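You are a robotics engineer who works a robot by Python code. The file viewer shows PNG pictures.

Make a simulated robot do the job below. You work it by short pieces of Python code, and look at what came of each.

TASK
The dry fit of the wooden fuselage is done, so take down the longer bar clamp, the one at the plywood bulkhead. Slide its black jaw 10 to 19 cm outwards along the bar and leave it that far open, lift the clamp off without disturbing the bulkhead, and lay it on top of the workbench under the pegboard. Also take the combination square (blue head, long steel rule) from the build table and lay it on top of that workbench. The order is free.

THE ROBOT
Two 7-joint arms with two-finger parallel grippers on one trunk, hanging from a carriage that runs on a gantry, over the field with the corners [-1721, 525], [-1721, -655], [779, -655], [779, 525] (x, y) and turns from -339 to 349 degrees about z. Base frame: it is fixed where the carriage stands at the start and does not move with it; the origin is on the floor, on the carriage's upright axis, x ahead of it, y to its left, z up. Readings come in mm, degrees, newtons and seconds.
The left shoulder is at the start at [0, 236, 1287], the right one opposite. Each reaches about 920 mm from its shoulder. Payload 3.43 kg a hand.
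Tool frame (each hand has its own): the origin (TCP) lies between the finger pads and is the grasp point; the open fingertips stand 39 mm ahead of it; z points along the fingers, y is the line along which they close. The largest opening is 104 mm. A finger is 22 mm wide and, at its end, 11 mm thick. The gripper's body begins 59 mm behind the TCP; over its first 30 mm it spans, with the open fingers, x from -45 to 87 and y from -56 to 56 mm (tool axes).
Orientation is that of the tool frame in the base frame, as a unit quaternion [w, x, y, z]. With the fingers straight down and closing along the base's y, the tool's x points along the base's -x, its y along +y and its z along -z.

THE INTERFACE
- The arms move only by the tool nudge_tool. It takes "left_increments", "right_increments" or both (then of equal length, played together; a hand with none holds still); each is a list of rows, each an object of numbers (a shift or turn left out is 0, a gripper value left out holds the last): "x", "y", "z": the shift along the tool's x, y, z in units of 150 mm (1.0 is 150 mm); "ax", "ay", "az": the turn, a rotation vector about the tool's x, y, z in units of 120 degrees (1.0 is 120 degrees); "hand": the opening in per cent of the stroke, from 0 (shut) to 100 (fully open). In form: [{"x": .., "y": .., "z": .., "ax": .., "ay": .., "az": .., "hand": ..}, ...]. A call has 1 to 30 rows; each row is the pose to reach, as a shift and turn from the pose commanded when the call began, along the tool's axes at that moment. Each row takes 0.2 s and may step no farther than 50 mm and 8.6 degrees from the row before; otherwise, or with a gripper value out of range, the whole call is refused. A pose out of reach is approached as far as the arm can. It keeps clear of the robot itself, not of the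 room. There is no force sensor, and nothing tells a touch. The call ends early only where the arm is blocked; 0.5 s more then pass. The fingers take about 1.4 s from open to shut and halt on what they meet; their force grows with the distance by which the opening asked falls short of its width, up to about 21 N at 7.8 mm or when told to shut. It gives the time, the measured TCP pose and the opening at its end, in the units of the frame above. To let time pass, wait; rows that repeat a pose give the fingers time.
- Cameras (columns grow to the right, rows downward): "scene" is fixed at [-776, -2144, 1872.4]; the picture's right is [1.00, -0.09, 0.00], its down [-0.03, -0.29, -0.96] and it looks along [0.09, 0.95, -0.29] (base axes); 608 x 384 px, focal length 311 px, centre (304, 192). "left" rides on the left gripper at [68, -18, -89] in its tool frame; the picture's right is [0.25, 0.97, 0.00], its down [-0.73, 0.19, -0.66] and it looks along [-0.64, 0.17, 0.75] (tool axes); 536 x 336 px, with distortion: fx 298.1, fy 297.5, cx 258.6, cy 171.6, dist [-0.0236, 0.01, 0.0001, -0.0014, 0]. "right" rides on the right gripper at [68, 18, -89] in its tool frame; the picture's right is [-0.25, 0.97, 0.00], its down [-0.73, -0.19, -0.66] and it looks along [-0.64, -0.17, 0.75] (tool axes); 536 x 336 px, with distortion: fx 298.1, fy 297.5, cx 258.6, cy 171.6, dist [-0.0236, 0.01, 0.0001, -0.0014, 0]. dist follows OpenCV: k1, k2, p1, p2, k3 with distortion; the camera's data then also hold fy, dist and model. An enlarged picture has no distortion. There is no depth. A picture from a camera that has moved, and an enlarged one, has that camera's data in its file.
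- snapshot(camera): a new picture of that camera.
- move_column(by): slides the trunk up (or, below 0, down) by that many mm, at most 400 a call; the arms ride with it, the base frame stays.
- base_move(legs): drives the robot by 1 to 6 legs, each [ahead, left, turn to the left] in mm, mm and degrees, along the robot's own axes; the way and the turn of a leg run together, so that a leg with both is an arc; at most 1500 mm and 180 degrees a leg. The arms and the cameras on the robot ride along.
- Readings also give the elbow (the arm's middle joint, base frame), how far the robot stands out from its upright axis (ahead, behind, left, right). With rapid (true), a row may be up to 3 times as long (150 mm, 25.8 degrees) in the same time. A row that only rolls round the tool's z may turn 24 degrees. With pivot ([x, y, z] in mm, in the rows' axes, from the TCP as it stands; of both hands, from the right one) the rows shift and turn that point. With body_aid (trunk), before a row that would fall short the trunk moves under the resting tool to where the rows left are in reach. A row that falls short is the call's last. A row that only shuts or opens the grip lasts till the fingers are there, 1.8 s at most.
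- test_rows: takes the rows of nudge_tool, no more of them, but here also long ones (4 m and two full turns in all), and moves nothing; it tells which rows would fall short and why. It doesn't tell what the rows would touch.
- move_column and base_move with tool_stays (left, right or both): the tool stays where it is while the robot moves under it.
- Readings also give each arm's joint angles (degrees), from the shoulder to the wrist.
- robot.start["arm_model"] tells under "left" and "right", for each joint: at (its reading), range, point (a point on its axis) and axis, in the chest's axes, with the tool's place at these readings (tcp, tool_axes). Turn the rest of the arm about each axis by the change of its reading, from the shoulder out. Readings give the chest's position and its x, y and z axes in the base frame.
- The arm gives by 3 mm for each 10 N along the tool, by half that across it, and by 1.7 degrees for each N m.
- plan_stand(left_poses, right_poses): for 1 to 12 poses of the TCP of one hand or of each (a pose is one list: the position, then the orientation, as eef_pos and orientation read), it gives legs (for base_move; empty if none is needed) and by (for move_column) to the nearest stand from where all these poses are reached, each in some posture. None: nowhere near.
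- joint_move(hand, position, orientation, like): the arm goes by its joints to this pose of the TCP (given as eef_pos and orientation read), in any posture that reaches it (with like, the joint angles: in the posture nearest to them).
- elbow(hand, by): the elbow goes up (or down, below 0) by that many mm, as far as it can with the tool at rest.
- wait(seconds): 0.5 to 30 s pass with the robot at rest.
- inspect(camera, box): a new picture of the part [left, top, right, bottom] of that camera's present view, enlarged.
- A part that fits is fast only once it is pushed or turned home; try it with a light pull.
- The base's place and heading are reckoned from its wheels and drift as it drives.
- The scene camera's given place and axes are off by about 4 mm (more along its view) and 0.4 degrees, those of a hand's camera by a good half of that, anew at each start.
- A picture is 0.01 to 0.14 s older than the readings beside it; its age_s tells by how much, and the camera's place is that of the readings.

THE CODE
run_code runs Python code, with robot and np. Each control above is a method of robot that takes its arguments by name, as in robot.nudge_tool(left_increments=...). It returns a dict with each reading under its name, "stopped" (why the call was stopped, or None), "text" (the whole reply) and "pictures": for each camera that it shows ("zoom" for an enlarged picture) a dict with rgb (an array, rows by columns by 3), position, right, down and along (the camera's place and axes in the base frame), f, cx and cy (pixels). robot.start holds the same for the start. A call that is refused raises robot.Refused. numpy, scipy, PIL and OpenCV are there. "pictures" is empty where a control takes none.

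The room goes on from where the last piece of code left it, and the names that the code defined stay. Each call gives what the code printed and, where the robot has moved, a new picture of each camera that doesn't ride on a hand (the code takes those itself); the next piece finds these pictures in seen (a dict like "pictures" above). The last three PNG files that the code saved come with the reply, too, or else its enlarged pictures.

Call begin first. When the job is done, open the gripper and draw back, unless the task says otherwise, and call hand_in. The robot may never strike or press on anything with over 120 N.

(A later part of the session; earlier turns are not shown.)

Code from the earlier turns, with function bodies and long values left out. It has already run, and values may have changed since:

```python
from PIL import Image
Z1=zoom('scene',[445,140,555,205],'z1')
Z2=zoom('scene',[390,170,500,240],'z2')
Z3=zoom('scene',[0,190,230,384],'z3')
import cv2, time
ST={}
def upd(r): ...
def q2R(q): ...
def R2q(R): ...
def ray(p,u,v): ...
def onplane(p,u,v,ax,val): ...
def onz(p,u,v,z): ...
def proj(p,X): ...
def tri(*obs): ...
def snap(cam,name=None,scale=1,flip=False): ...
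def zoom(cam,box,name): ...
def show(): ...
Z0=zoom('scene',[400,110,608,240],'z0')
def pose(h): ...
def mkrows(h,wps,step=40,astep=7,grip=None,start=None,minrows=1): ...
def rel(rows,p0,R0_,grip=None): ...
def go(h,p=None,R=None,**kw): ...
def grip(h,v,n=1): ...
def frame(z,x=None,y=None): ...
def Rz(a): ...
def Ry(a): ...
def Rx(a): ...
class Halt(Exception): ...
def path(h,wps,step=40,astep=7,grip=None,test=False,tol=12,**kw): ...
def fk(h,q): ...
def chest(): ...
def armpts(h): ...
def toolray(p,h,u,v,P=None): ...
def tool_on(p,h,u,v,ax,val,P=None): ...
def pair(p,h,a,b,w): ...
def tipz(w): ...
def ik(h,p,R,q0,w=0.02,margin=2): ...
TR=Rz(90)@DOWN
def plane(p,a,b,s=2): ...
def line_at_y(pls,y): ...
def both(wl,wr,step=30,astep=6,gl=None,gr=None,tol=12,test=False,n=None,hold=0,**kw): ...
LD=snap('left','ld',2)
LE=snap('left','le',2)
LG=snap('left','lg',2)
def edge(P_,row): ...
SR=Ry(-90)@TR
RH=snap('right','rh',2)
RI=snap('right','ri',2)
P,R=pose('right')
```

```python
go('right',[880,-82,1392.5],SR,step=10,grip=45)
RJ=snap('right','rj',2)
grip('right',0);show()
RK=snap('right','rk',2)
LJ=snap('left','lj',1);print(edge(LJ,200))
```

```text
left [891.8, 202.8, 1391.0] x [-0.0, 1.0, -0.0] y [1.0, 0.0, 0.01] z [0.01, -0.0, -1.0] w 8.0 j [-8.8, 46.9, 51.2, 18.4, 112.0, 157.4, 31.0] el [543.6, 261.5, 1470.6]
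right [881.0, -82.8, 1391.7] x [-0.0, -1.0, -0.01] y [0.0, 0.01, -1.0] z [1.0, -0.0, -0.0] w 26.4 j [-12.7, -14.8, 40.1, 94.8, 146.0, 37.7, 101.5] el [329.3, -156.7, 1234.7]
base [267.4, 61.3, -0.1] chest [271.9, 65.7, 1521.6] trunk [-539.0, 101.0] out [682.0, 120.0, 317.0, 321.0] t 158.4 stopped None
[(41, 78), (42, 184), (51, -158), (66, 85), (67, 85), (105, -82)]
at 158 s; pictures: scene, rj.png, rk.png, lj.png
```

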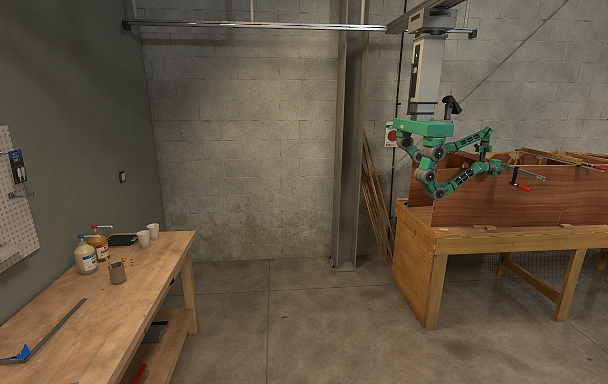

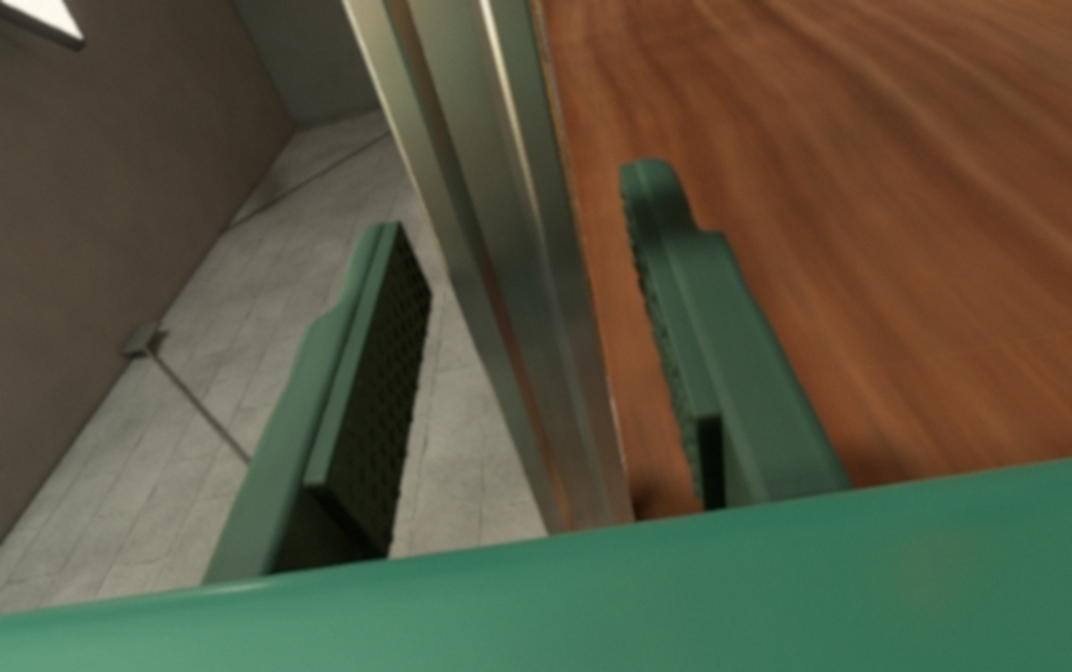

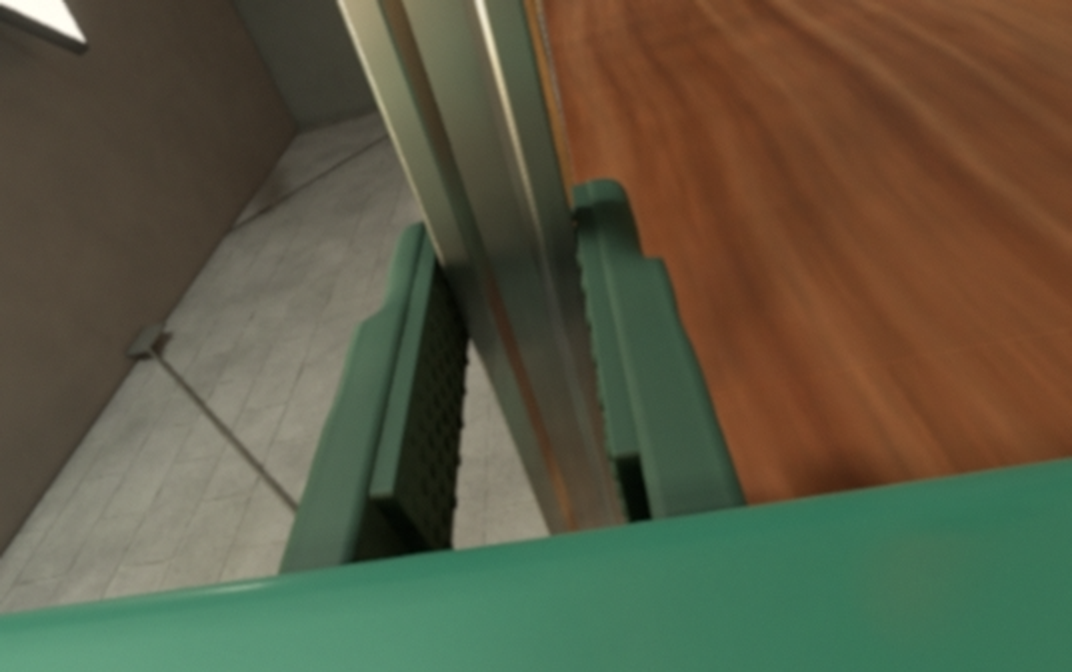

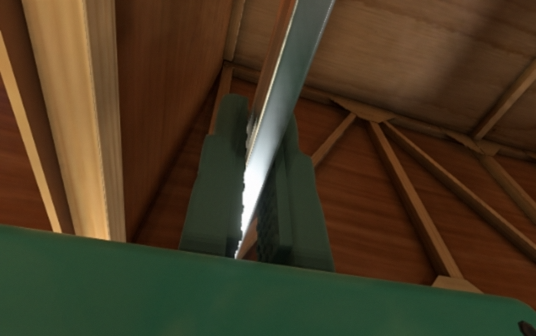

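```python
def shift(pts,hands=('left','right'),**kw):
    a={}
    for h in hands:
        R=pose(h)[1]; a[h+'_increments']=[dict(zip('xyz',map(float,R.T@np.array(p,float)/150))) for p in pts]
    r=upd(robot.nudge_tool(**a,**kw))
    if r['stopped'] or 'out of reach' in r['text']: print(r['text']); raise Halt()
def lin(d,step=8):
    n=max(1,int(np.ceil(np.linalg.norm(d)/step))); return [np.array(d,float)*i/n for i in range(1,n+1)]
shift([[0,0,2],[0,1,5],[0,3,8],[0,6,11],[0,9,13],[0,10,15]]);show()
LK=snap('left','lk',2);print(edge(LK,200))
RL=snap('right','rl',1)
Zb=zoom('scene',[440,125,560,201],'zb')
```

```text
left [891.9, 213.7, 1405.3] x [0.0, 1.0, 0.0] y [1.0, -0.0, 0.0] z [0.0, 0.0, -1.0] w 8.0 j [-8.0, 48.7, 52.6, 15.5, 110.5, 158.7, 28.8] el [540.4, 261.5, 1485.4]
right [879.9, -73.4, 1404.0] x [-0.01, -1.0, -0.01] y [-0.01, 0.01, -1.0] z [1.0, -0.01, -0.01] w 25.8 j [-14.2, -13.7, 41.0, 94.7, 143.7, 40.8, 101.8] el [338.3, -150.4, 1239.2]
base [267.4, 61.3, -0.1] chest [270.9, 65.9, 1522.5] trunk [-539.0, 101.0] out [681.0, 119.0, 316.0, 322.0] t 160.1 stopped None
[(8, 106), (9, 178), (15, -94), (16, -146), (32, 120), (86, -99)]
at 160 s; pictures: scene, lk.png, rl.png, zb.png
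```

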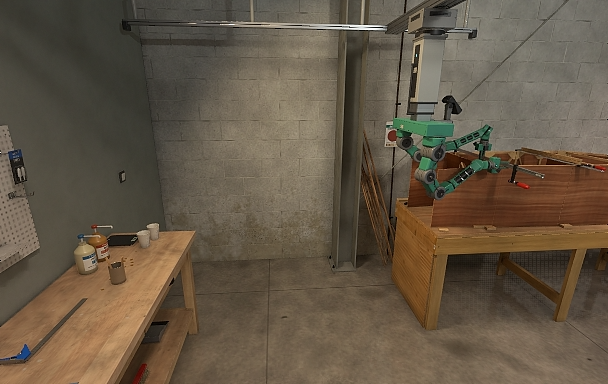

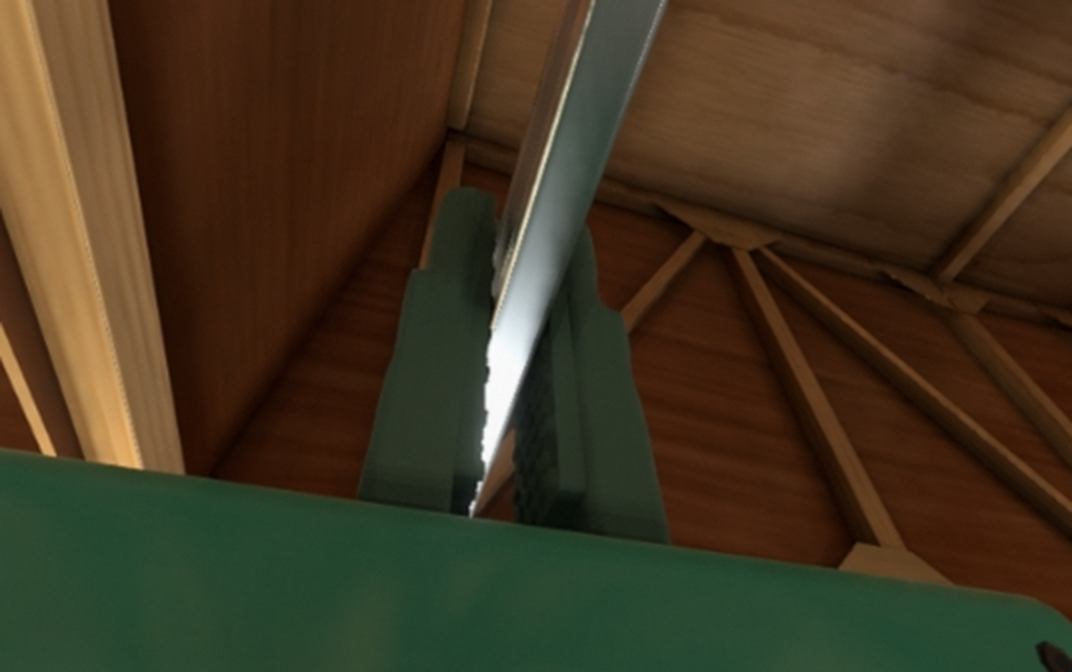

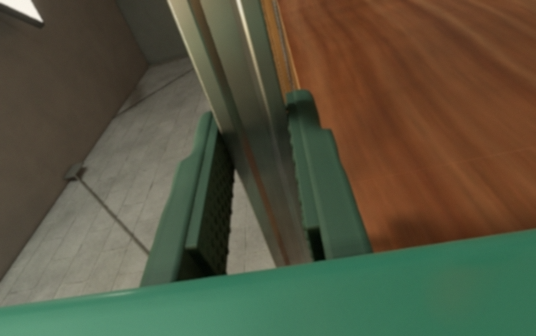

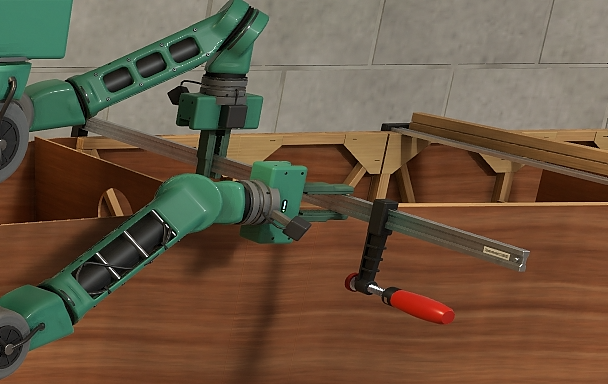

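```python
LL=snap('left','ll',2);print(edge(LL,200),LL['age_s'])
upd(robot.wait(seconds=1))
LM=snap('left','lm',2);print(edge(LM,200))
Zc=zoom('scene',[405,135,495,192],'zc')
for nm,P_,u in (('LD',LD,57),('LE',LE,51),('LG',LG,47),('LK',LK,12)): print(nm,onz(P_,u,200,1385))
```

```text
[(8, 117), (9, 183), (16, -161), (32, 122), (85, -104), (86, -104)] 0.026
[(9, 163), (10, 96), (16, -162), (17, -96), (32, 131), (86, -105)]
LD [ 808.   149.2 1385. ]
LE [ 804.6  149.3 1385. ]
LG [ 804.8  150.1 1385. ]
LK [ 775.6  138.4 1385. ]
at 161 s; pictures: scene, ll.png, lm.png, zc.png
```

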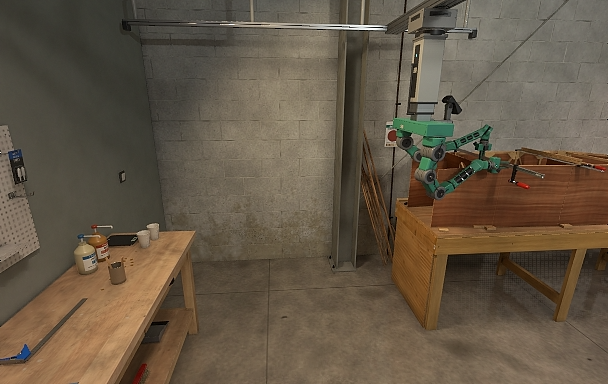

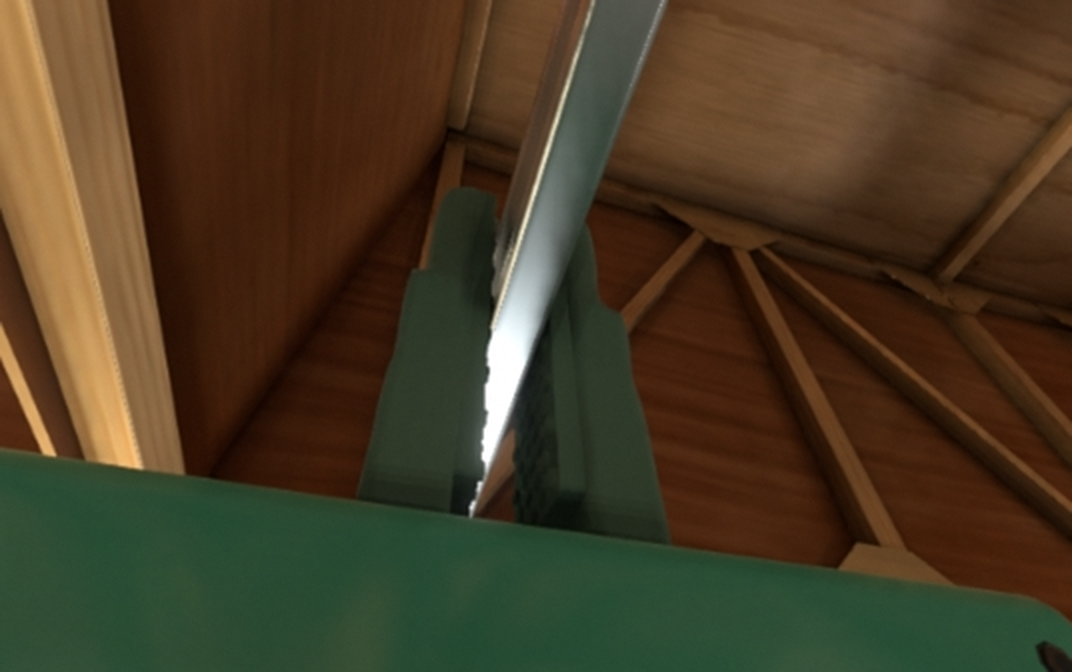

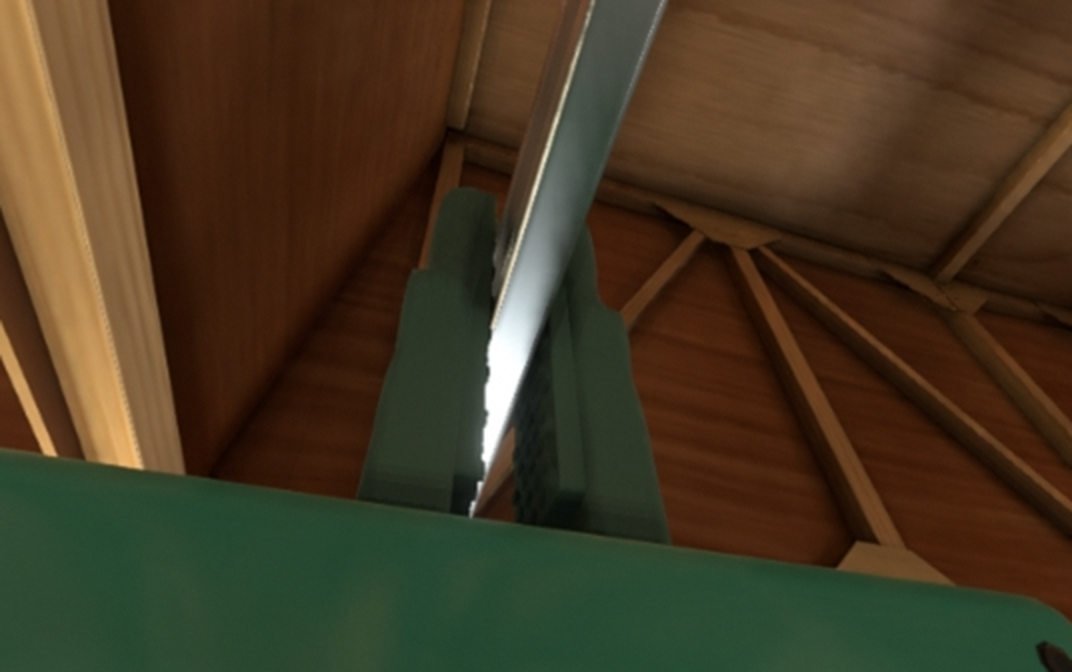

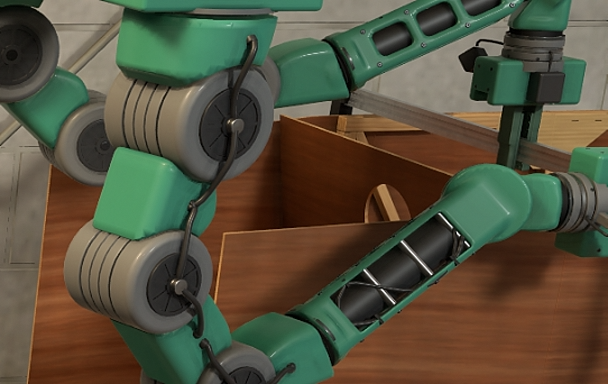

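```python
Z0n=zoom('scene',[400,110,608,240],'z0n')
Z1n=zoom('scene',[445,140,555,205],'z1n')
Z2n=zoom('scene',[390,170,500,240],'z2n')
def g(p): 
    x=cv2.cvtColor(p['rgb'],cv2.COLOR_RGB2GRAY).astype(float); return x
def ana(a,b): return np.clip(np.dstack([g(a),g(b),g(b)])*1.5,0,255).astype(np.uint8)
Image.fromarray(ana(Z0,Z0n)).resize((1216,768),Image.LANCZOS).save('a0.png')
Image.fromarray(ana(Z1,Z1n)).resize((1216,768),Image.LANCZOS).save('a1.png')
Image.fromarray(ana(Z2,Z2n)).resize((1216,768),Image.LANCZOS).save('a2.png')
```

```text
at 161 s; pictures: a0.png, a1.png, a2.png
```

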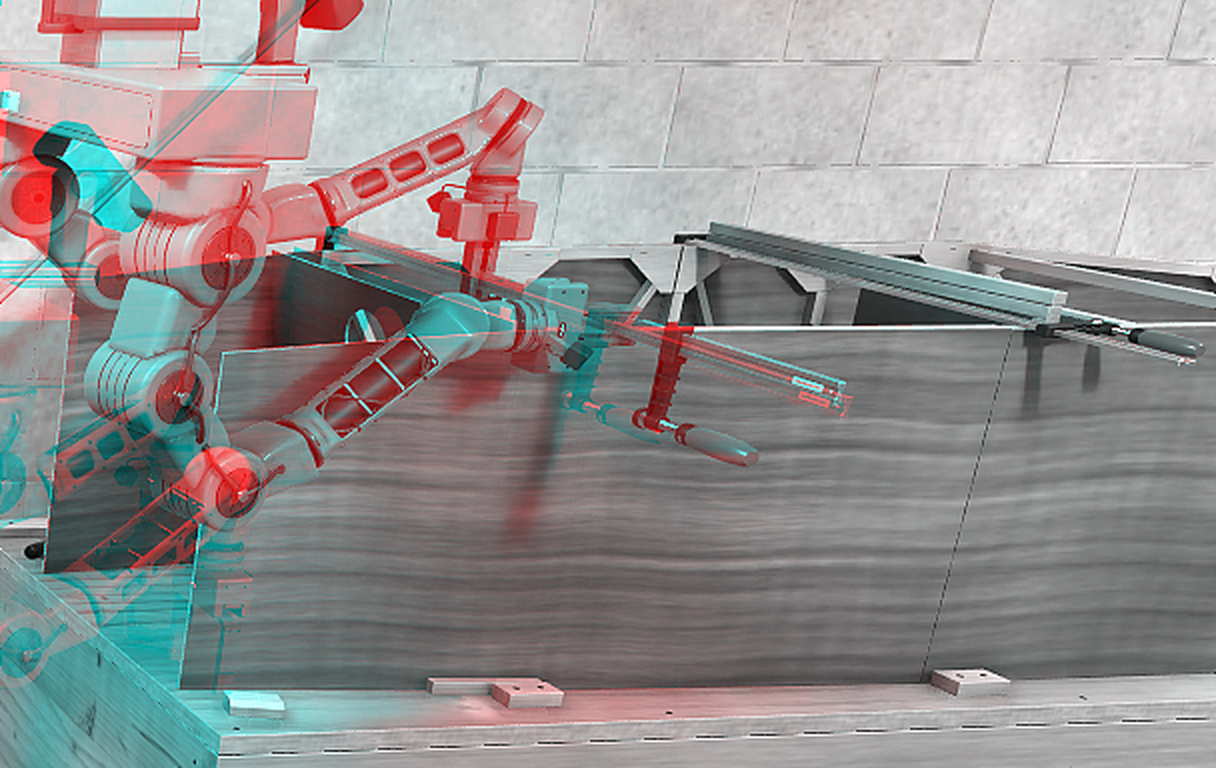

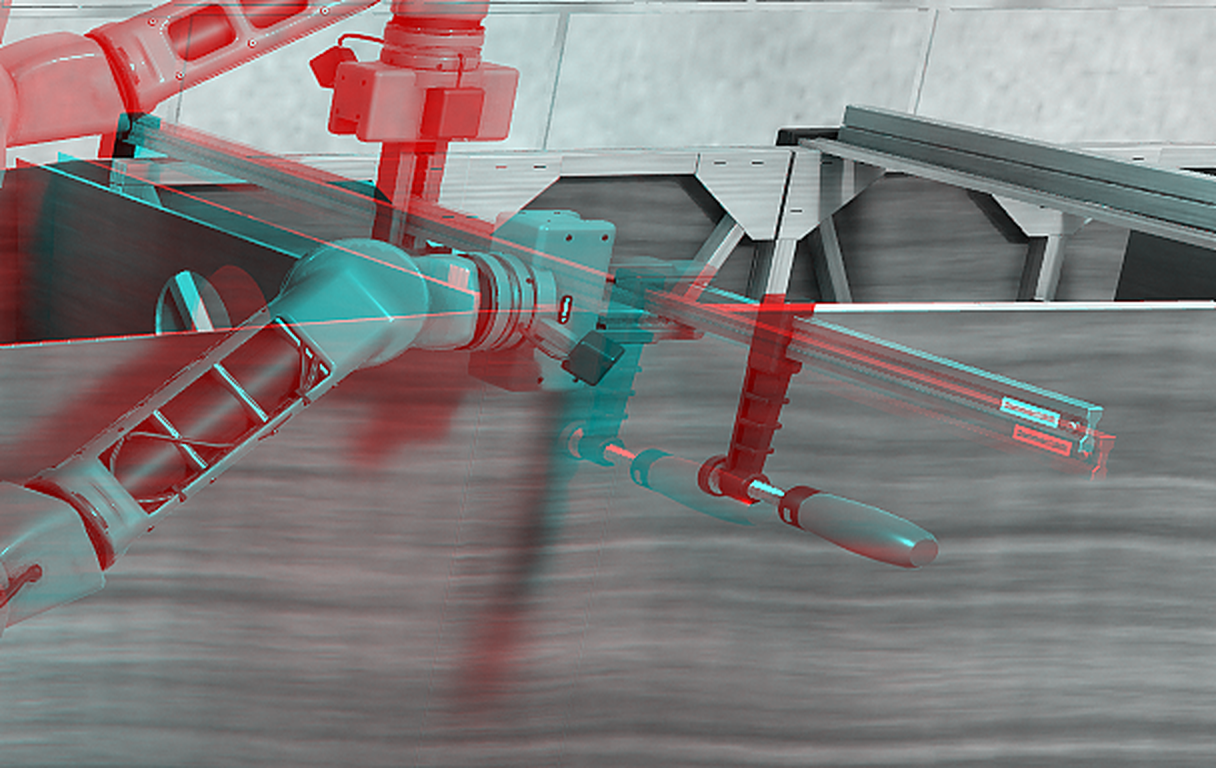

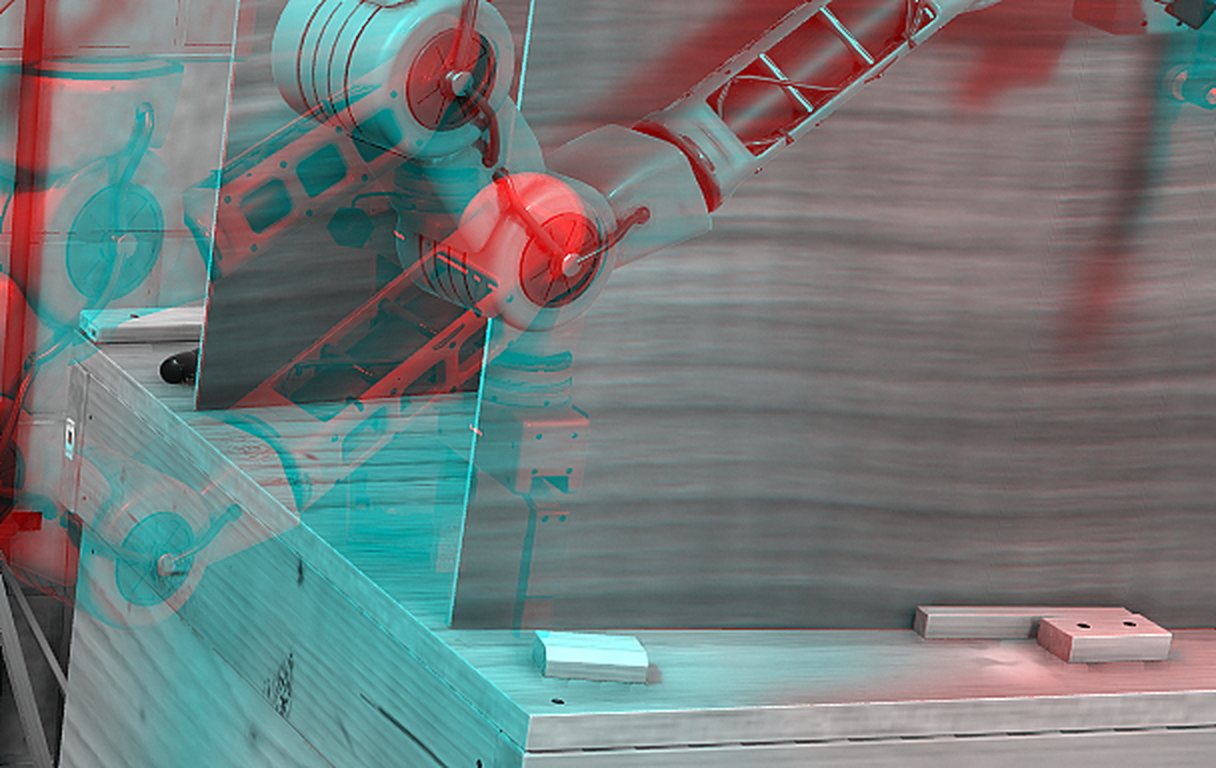

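```python
def bk():
    p=robot.inspect(camera='scene',box=[435,143,475,168])['pictures']['zoom']; return p
B0=bk()
shift(lin([0,0,8],3))
B1=bk();LN=snap('left','ln',2);print(edge(LN,200));show()
Image.fromarray(np.hstack([B0['rgb'],B1['rgb']])).save('cmp.png')
```

```text
[(25, 184), (26, 96), (31, -137), (32, -159), (45, 94), (94, -91)]
left [891.2, 213.9, 1415.0] x [0.0, 1.0, -0.0] y [1.0, 0.0, 0.0] z [0.0, -0.0, -1.0] w 8.0 j [-7.9, 50.1, 52.9, 14.0, 110.0, 159.5, 28.0] el [541.4, 264.3, 1490.9]
right [880.9, -71.8, 1413.3] x [-0.01, -1.0, -0.01] y [-0.01, 0.01, -1.0] z [1.0, -0.01, -0.01] w 25.8 j [-14.3, -13.2, 41.7, 94.7, 144.0, 42.0, 100.5] el [340.7, -150.2, 1242.3]
base [267.4, 61.3, -0.1] chest [270.9, 65.9, 1522.5] trunk [-539.0, 101.0] out [680.0, 119.0, 316.0, 322.0] t 162.3 stopped None
at 162 s; pictures: scene, ln.png, cmp.png
```

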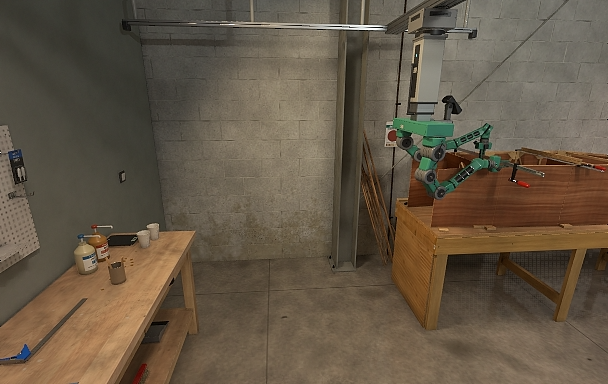

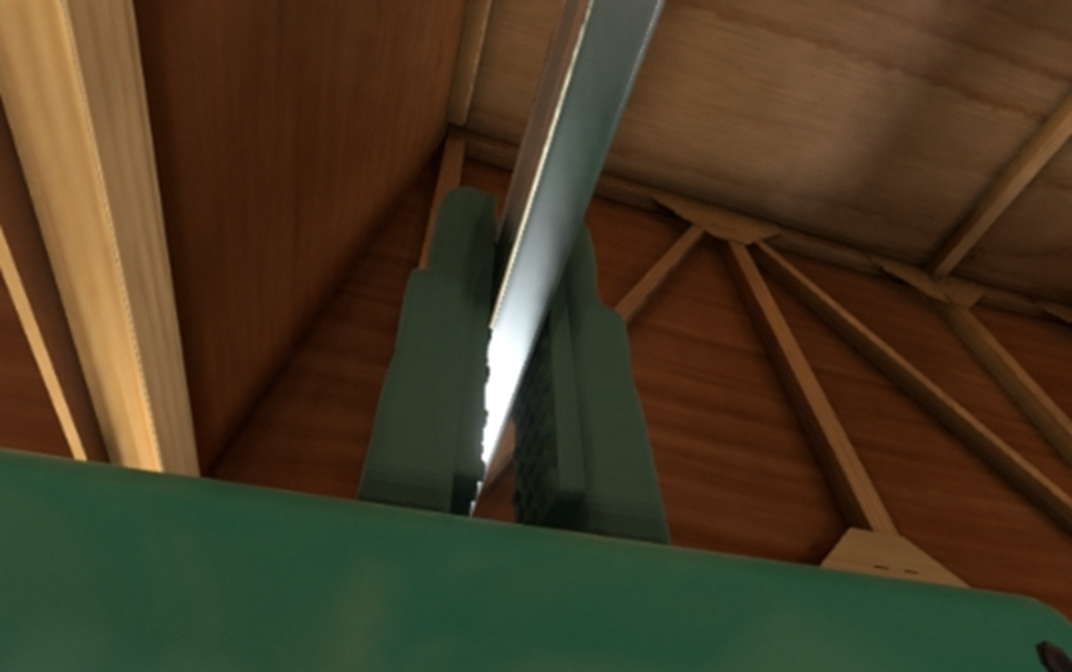

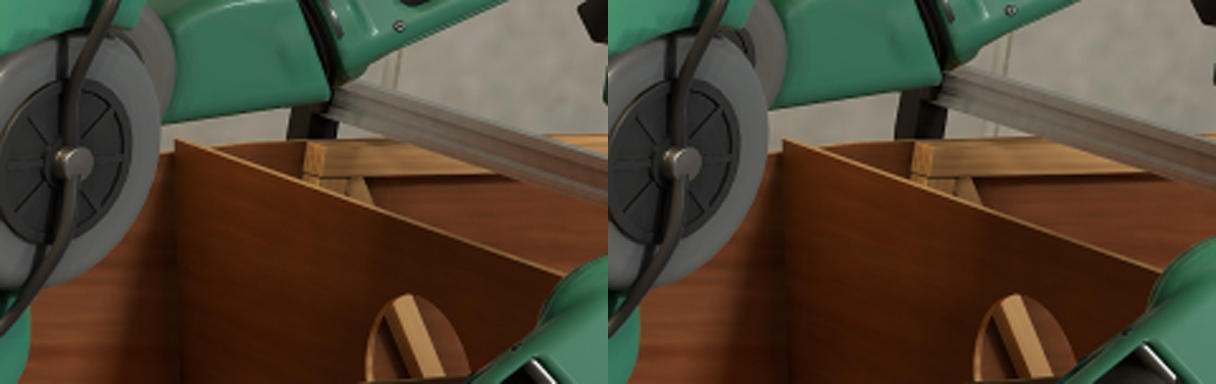

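```python
shift(lin([0,8,40],8))
B2=bk()
upd(robot.move_column(by=95));show()
B3=bk()
Image.fromarray(np.hstack([B2['rgb'],B3['rgb']])).save('cmp.png')
Zb=zoom('scene',[420,100,570,195],'zb')
LO=snap('left','lo',1)
```

```text
left [891.0, 221.8, 1548.1] x [-0.0, 1.0, 0.0] y [1.0, -0.0, 0.0] z [0.0, 0.0, -1.0] w 8.0 j [-7.2, 56.9, 53.9, 6.8, 108.1, 161.3, 25.6] el [544.8, 266.8, 1622.6]
right [880.3, -64.7, 1548.0] x [-0.01, -1.0, -0.01] y [-0.01, 0.01, -1.0] z [1.0, -0.01, -0.01] w 25.8 j [-15.4, -10.9, 45.0, 94.0, 143.3, 47.6, 96.8] el [359.6, -146.9, 1345.8]
base [267.4, 61.3, -0.1] chest [270.5, 64.3, 1617.7] trunk [-634.0, 6.0] out [680.0, 114.0, 315.0, 323.0] t 165.7 stopped None
at 166 s; pictures: scene, cmp.png, zb.png, lo.png
```

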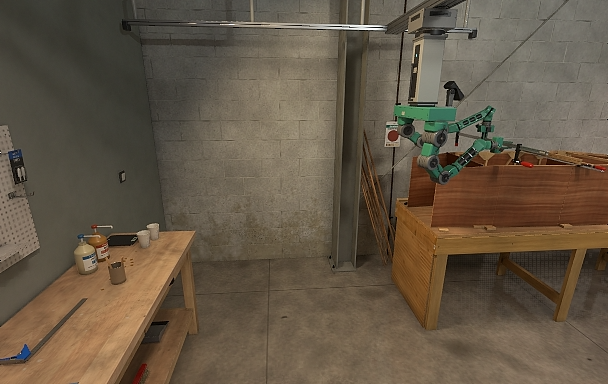

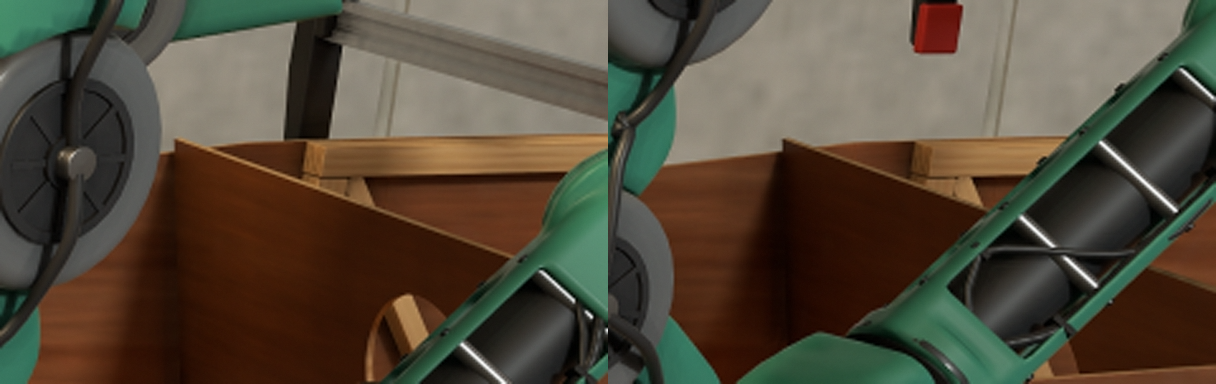

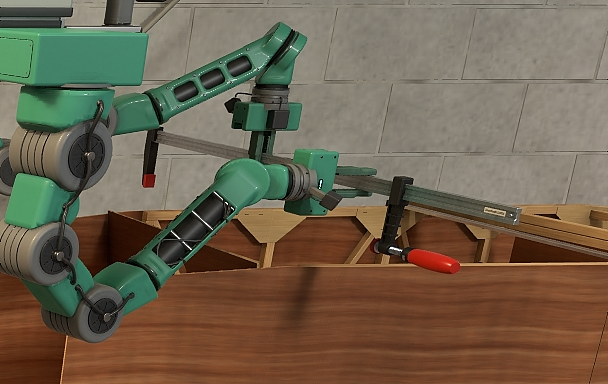

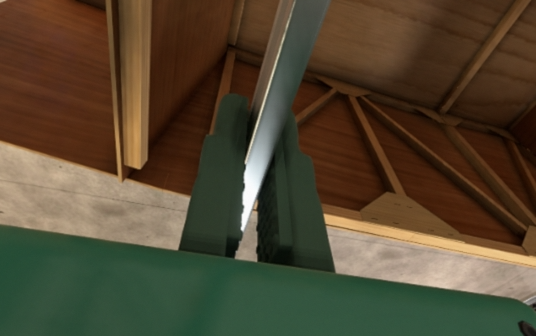

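```python
upd(robot.base_move(legs=[[-880,0,0]]));show()
Z1n=zoom('scene',[445,140,555,205],'z1n')
Image.fromarray(ana(Z1,Z1n)).resize((1216,768),Image.LANCZOS).save('a1.png')
LP=snap('left','lp',1);RP=snap('right','rp',1)
```

```text
left [-0.4, 226.0, 1550.3] x [-0.01, 1.0, -0.0] y [1.0, 0.01, 0.0] z [0.0, -0.0, -1.0] w 8.0 j [-7.2, 57.0, 53.9, 6.7, 108.1, 161.3, 25.7] el [-347.4, 266.9, 1623.9]
right [-9.3, -60.3, 1549.4] x [-0.0, -1.0, -0.0] y [-0.0, 0.0, -1.0] z [1.0, 0.0, -0.0] w 25.8 j [-15.3, -10.8, 45.0, 93.9, 143.4, 47.7, 96.6] el [-530.4, -142.8, 1346.0]
base [-619.2, 66.3, 0.3] chest [-620.3, 65.5, 1618.9] trunk [-632.0, 8.0] out [680.0, 114.0, 315.0, 323.0] t 170.4 stopped None
at 170 s; pictures: scene, a1.png, lp.png, rp.png
```

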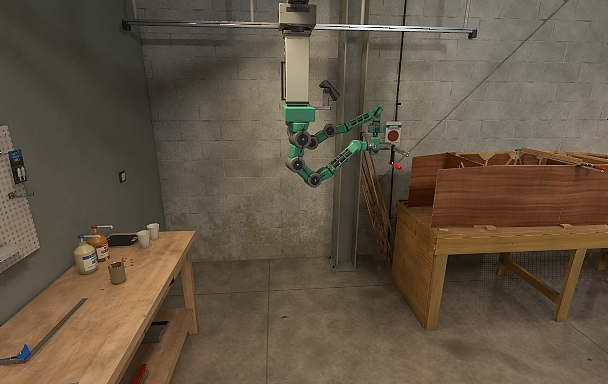

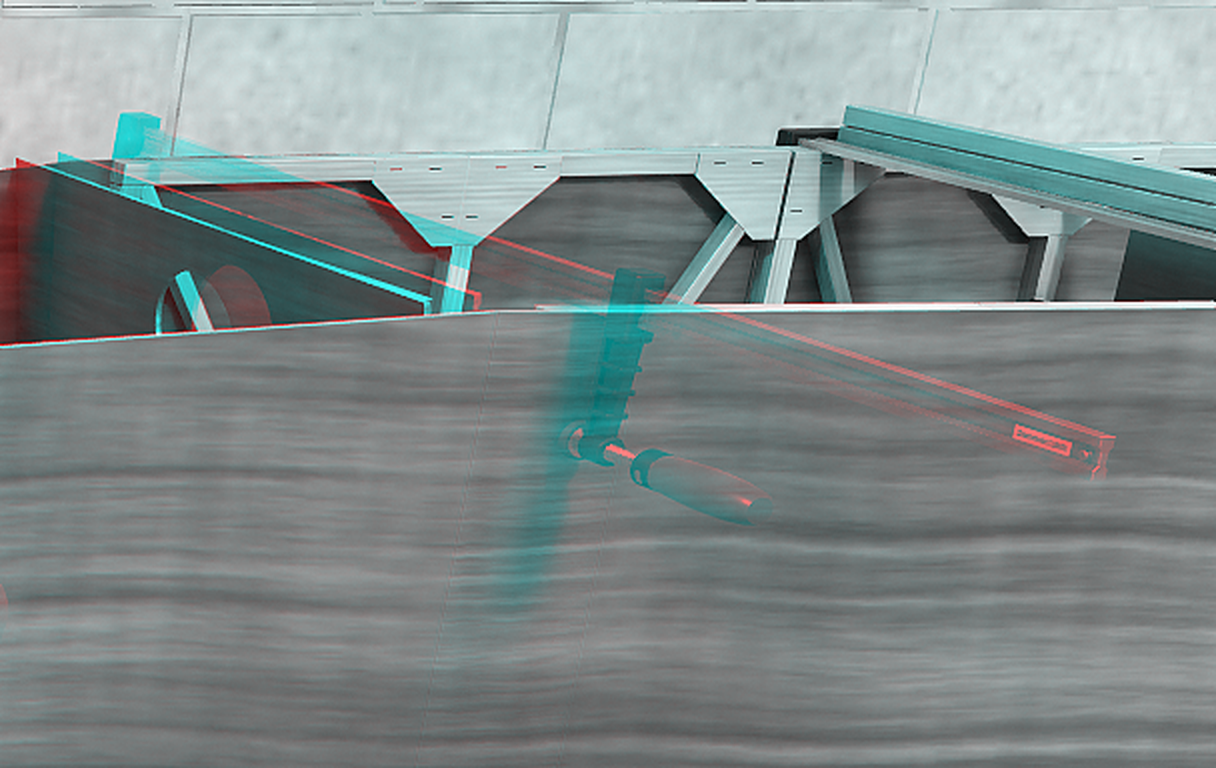

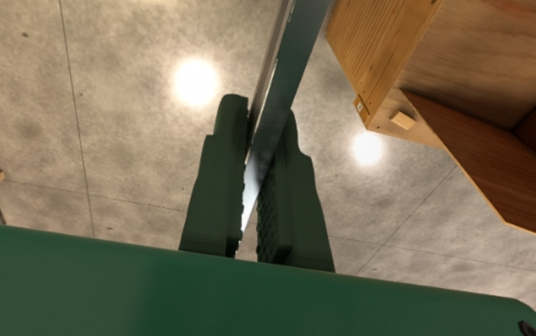

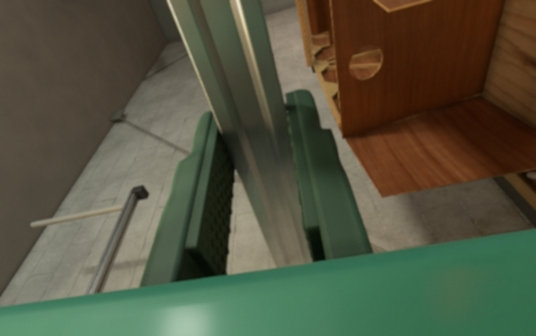

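```python
upd(robot.base_move(legs=[[0,0,-90]]));show()
SA=zoom('scene',[150,80,450,270],'sa')
LP=snap('left','lp',1);RP=snap('right','rp',1)
```

```text
left [-442.1, -547.9, 1548.6] x [1.0, 0.04, -0.0] y [0.04, -1.0, -0.0] z [-0.0, -0.0, -1.0] w 8.0 j [-7.2, 57.0, 53.8, 6.8, 108.2, 161.3, 25.6] el [-408.5, -199.0, 1623.4]
right [-727.9, -548.4, 1548.5] x [-1.0, -0.03, -0.01] y [0.01, 0.01, -1.0] z [0.03, -1.0, -0.01] w 25.8 j [-15.2, -11.0, 45.1, 94.0, 144.0, 47.6, 96.2] el [-826.8, -30.5, 1344.9]
base [-619.1, 66.2, -87.9] chest [-619.2, 66.6, 1619.1] trunk [-632.0, 8.0] out [680.0, 114.0, 315.0, 323.0] t 174.5 stopped None
at 174 s; pictures: scene, sa.png, lp.png, rp.png
```

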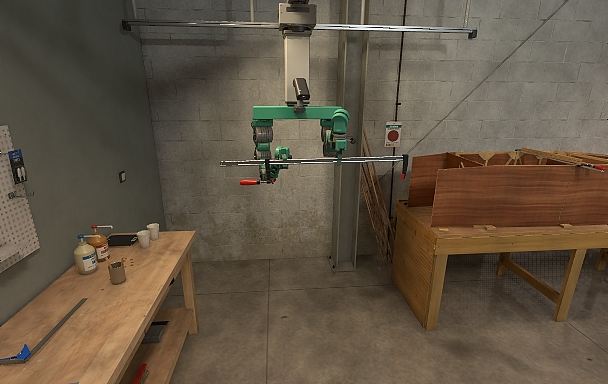

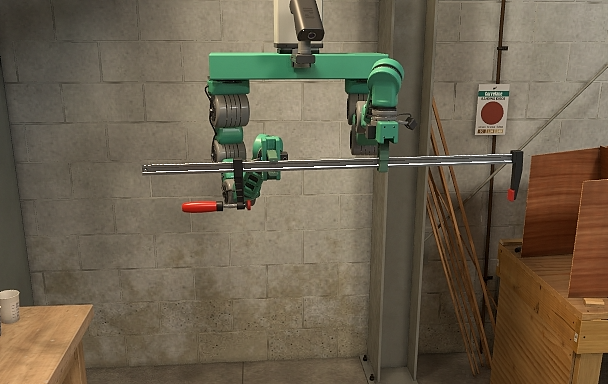

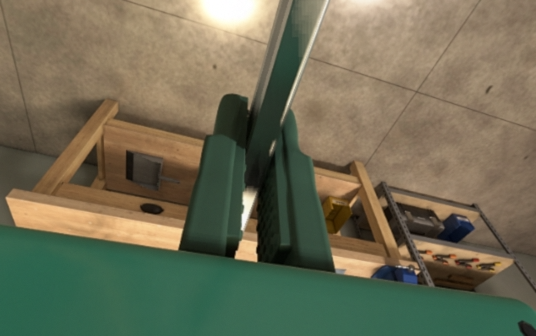

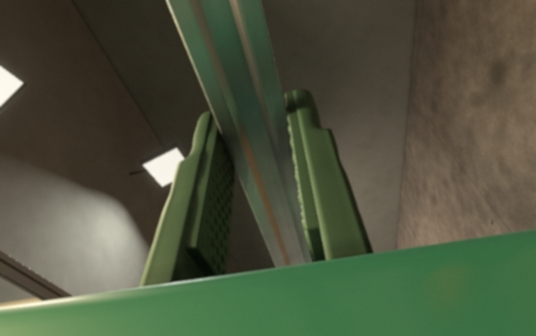

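```python
A=zoom('scene',[215,140,305,197],'ca');B=zoom('scene',[325,135,415,192],'cb')
Image.fromarray(np.hstack([A['rgb'],B['rgb']])).save('cb.png')
```

```text
at 174 s; pictures: ca.png, cb.png
```

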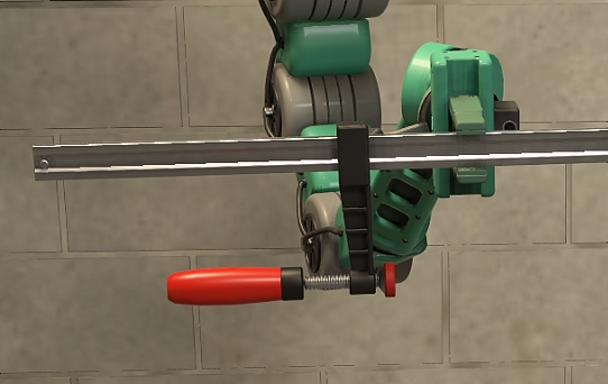

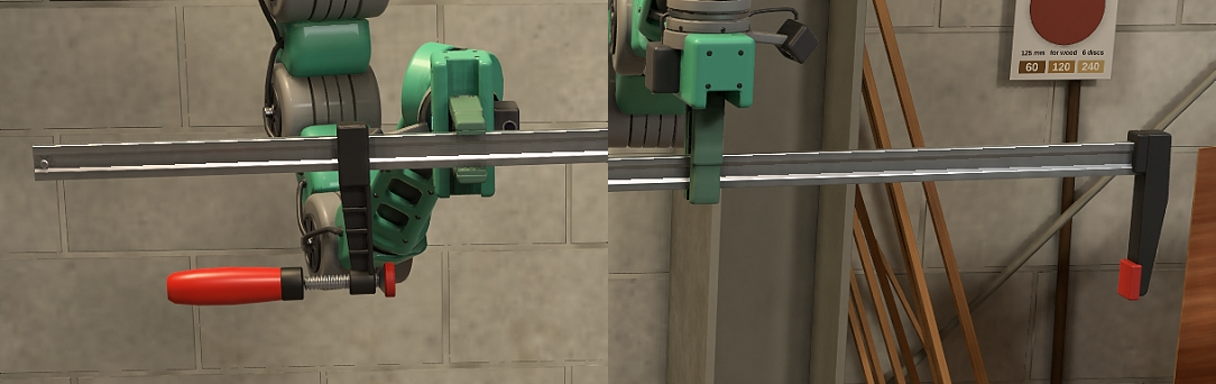

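```python
PL=pose('left')[0];PR=pose('right')[0]+pose('right')[1][:,2]*13
d=(PL-PR);d[2]=0;d/=np.linalg.norm(d);nn=np.array([-d[1],d[0],0])
def cp(p,u,v):
    o,r=ray(p,u,v);X=o+r*((PR-o)@nn)/(r@nn);return np.array([(X-PR)@d,X[2]-PR[2]])
for nm,p,u,v in [('end top',A,33,147),('end bot',A,34,181),('jaw top l',A,337,126),('jaw top r',A,369,125),('bar top at grip',A,470,134),('bar bot at grip',A,470,167),('handle end',A,167,288),('handle low',A,215,305),('handle top',A,215,268),('pad face',A,396,280),('pad low',A,390,297),('Lfinger',B,97,203),('bar top L',B,97,155),('bar bot L',B,97,188),('fix top',B,541,131),('fix out',B,563,150),('fix bar top',B,525,143),('fix bar bot',B,525,176),('fix low',B,522,300),('fix pad',B,512,278)]:
    print(nm,cp(p,u,v))
print('left at',(PL-PR)@d)
```

```text
end top [-323.3    9.5]
end bot [-324.6  -16.2]
jaw top l [-98.6  19.2]
jaw top r [-74.5  19.3]
bar top at grip [ 2.  10.2]
bar bot at grip [  1.5 -15.5]
handle end [-232.2 -102.6]
handle low [-196.8 -117.6]
handle top [-195.2  -88.2]
pad face [ -57.6 -103. ]
pad low [ -62.7 -116.5]
Lfinger [291.6 -26.1]
bar top L [290.3  12.2]
bar bot L [291.2 -14.1]
fix top [656.5  21.7]
fix out [676.9   5.7]
fix bar top [643.9  12.3]
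fix bar bot [646.5 -14.7]
fix low [ 654.2 -118.7]
fix pad [643.6 -99.6]
left at 285.6774178380536
at 174 s; pictures: none, as the robot has not moved
```

```python
upd(robot.base_move(legs=[[620,-20,0],[0,0,-91]]));show()
```

```text
left [-1232.5, -736.1, 1549.8] x [0.02, -1.0, -0.0] y [-1.0, -0.02, -0.0] z [0.0, 0.0, -1.0] w 8.0 j [-7.2, 57.5, 53.5, 6.4, 108.2, 161.4, 25.6] el [-882.7, -774.2, 1623.3]
right [-1226.6, -451.0, 1548.3] x [-0.02, 1.0, -0.01] y [0.01, -0.01, -1.0] z [-1.0, -0.02, -0.01] w 25.8 j [-15.0, -11.1, 45.2, 94.1, 144.7, 47.7, 95.8] el [-702.5, -357.0, 1348.3]
base [-614.7, -571.8, -179.2] chest [-613.6, -569.8, 1618.8] trunk [-632.0, 8.0] out [681.0, 115.0, 315.0, 323.0] t 181.8 stopped None
at 182 s; pictures: scene
```

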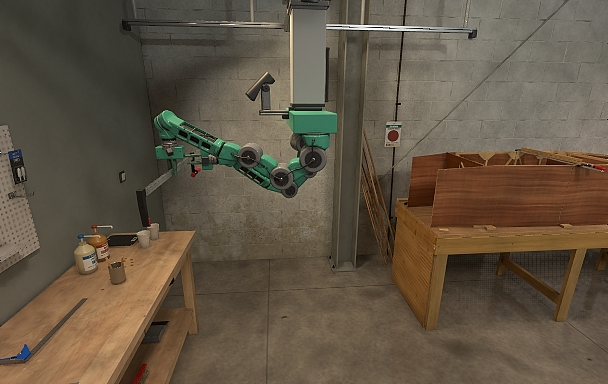

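```python
shift(lin([0,0,-75],12))
upd(robot.base_move(legs=[[265,-15,-2]]))
upd(robot.move_column(by=-330));show()
LQ=snap('left','lq',2)
SA=zoom('scene',[40,190,240,384],'sa')
```

```text
left [-1497.7, -699.0, 1145.3] x [-0.01, -1.0, -0.0] y [-1.0, 0.01, -0.0] z [0.0, 0.0, -1.0] w 8.0 j [-7.1, 44.5, 51.9, 19.5, 112.8, 156.3, 30.2] el [-1147.8, -750.7, 1227.3]
right [-1484.3, -413.6, 1142.1] x [0.01, 1.0, -0.01] y [0.01, -0.01, -1.0] z [-1.0, 0.01, -0.01] w 25.8 j [-15.1, -13.7, 37.0, 94.8, 141.7, 37.0, 106.4] el [-929.2, -333.2, 999.4]
base [-874.7, -555.0, 178.8] chest [-875.1, -552.2, 1290.0] trunk [-302.0, 338.0] out [681.0, 118.0, 315.0, 323.0] t 190.7 stopped None
at 191 s; pictures: scene, lq.png, sa.png
```

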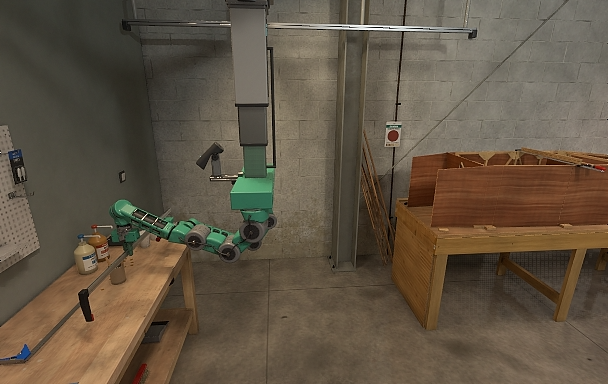

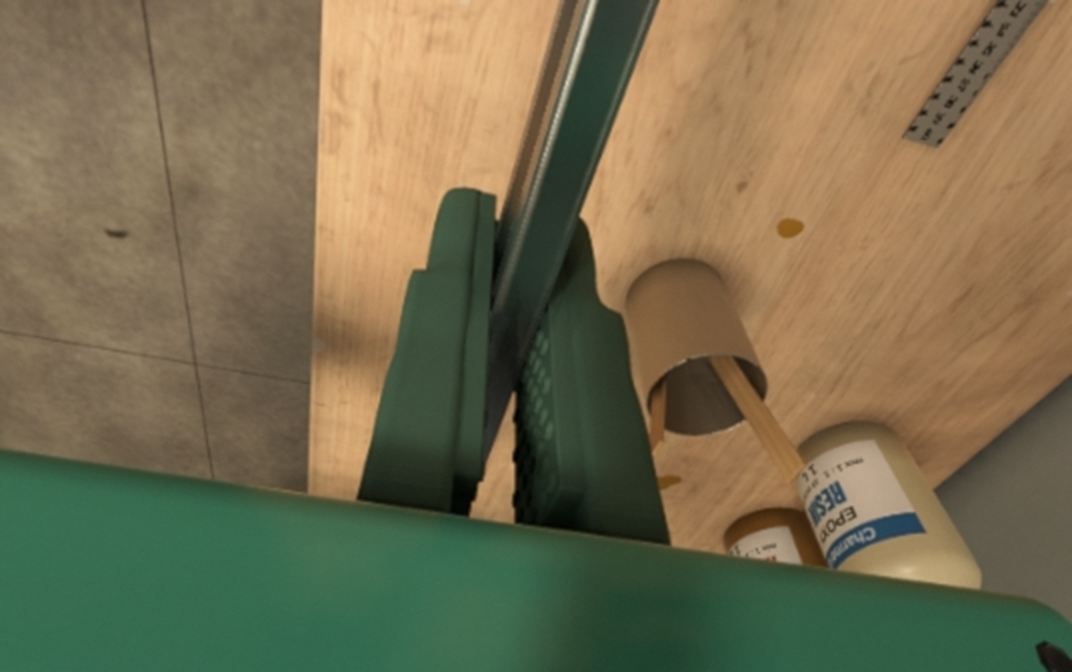

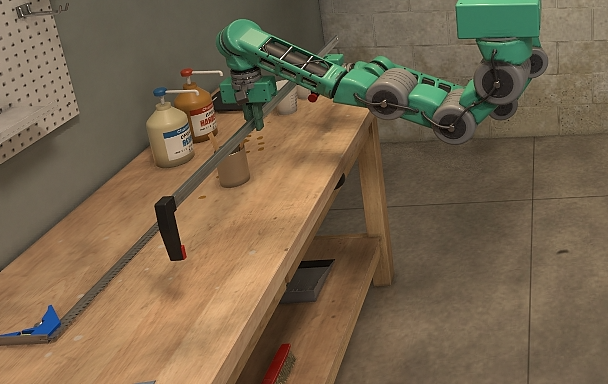

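```python
for nm,(u,v) in dict(e1=(322,0),e2=(308,490),cupL=(626,300),cupT=(680,259),cupR=(722,275),drop=(790,228),rule=(903,137)).items(): print(nm,onz(LQ,u/2,v/2,880))
print('stick',tri((LQ,655/2,447/2),(Z3,243,132)),tri((LQ,795/2,472/2),(Z3,211,135)))
print(armpts('left'));print(armpts('right'))
```

```text
e1 [-1397.2  -675.1   880. ]
e2 [-1397.1  -223.5   880. ]
cupL [-1623.1  -526.9   880. ]
cupT [-1647.2  -570.2   880. ]
cupR [-1682.3  -564.9   880. ]
drop [-1709.7  -611.6   880. ]
rule [-1743.7  -685.6   880. ]
stick (array([-1605.3,  -555.6,  1044.8]), [1.3, 1.3]) (array([-1701.7,  -535.3,  1028.9]), [0.6, 0.6])
[[ -879.7  -788.1  1392.8]
 [ -879.6  -788.1  1290. ]
 [ -991.6  -771.9  1174.5]
 [-1146.6  -749.7  1229.5]
 [-1270.1  -731.9  1248.2]
 [-1498.2  -699.1  1359.8]
 [-1498.2  -699.1  1289.8]
 [-1498.   -698.9  1145.3]]
[[ -870.8  -316.4  1392.8]
 [ -870.6  -316.3  1290. ]
 [ -833.3  -307.1  1133.1]
 [ -928.4  -330.8   999.2]
 [-1048.8  -360.8  1022.8]
 [-1268.2  -415.7  1143. ]
 [-1338.2  -414.8  1142.3]
 [-1482.5  -413.   1140.9]]
at 191 s; pictures: none, as the robot has not moved
```

```python
upd(robot.move_column(by=-132));print(ST['left_eef_pos'],ST['right_eef_pos'])
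for i in range(8):
    z0=np.array([ST['left_eef_pos'][2],ST['right_eef_pos'][2]])
    shift([[0,0,-3]]*2);z1=np.array([ST['left_eef_pos'][2],ST['right_eef_pos'][2]]);print(z1,z0-z1)
    if z1.mean()<998: break
SA=zoom('scene',[60,250,190,370],'sa')
```

```text
[-1498.7, -698.5, 1013.7] [-1483.4, -413.9, 1011.0]
[1011.8 1007.8] [1.9 3.2]
[1007.4 1004.1] [4.4 3.7]
[1005.1 1002.5] [2.3 1.6]
[1001.3  998.2] [3.8 4.3]
[998.4 996.9] [2.9 1.3]
at 197 s; pictures: scene, sa.png
```

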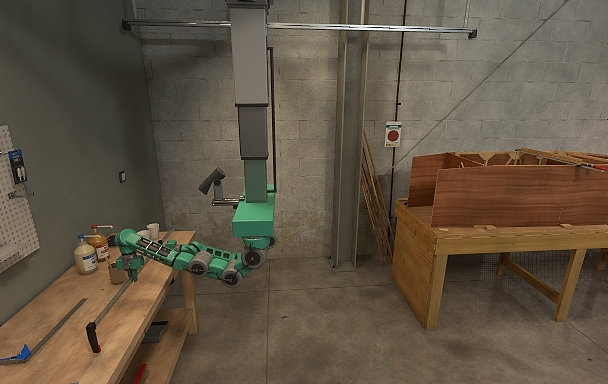

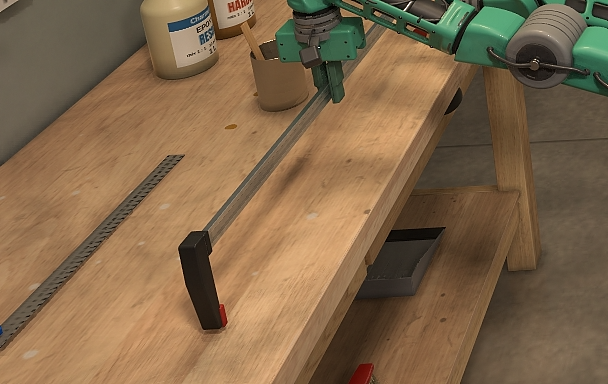

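```python
for i in range(2):
    z0=np.array([ST['left_eef_pos'][2],ST['right_eef_pos'][2]])
    shift([[0,0,-2]]*2);z1=np.array([ST['left_eef_pos'][2],ST['right_eef_pos'][2]]);print(z1,z0-z1)
SB=zoom('scene',[75,325,125,360],'sb');show()
```

```text
[996.5 995.5] [1.9 1.4]
[996.6 995.5] [-0.1  0. ]
left [-1500.0, -699.0, 996.6] x [-0.02, -1.0, -0.0] y [-1.0, 0.02, -0.0] z [0.0, 0.0, -1.0] w 8.0 j [-7.1, 42.8, 49.9, 22.4, 114.6, 154.4, 31.8] el [-1149.1, -751.0, 1085.3]
right [-1484.3, -413.8, 995.5] x [0.01, 1.0, 0.0] y [0.01, 0.0, -1.0] z [-1.0, 0.01, -0.01] w 25.8 j [-15.2, -13.6, 35.1, 94.7, 140.3, 35.0, 108.4] el [-930.0, -330.9, 863.2]
base [-874.6, -555.0, 178.8] chest [-876.1, -553.0, 1159.3] trunk [-170.0, 470.0] out [683.0, 117.0, 315.0, 323.0] t 197.8 stopped None
at 198 s; pictures: scene, sb.png
```

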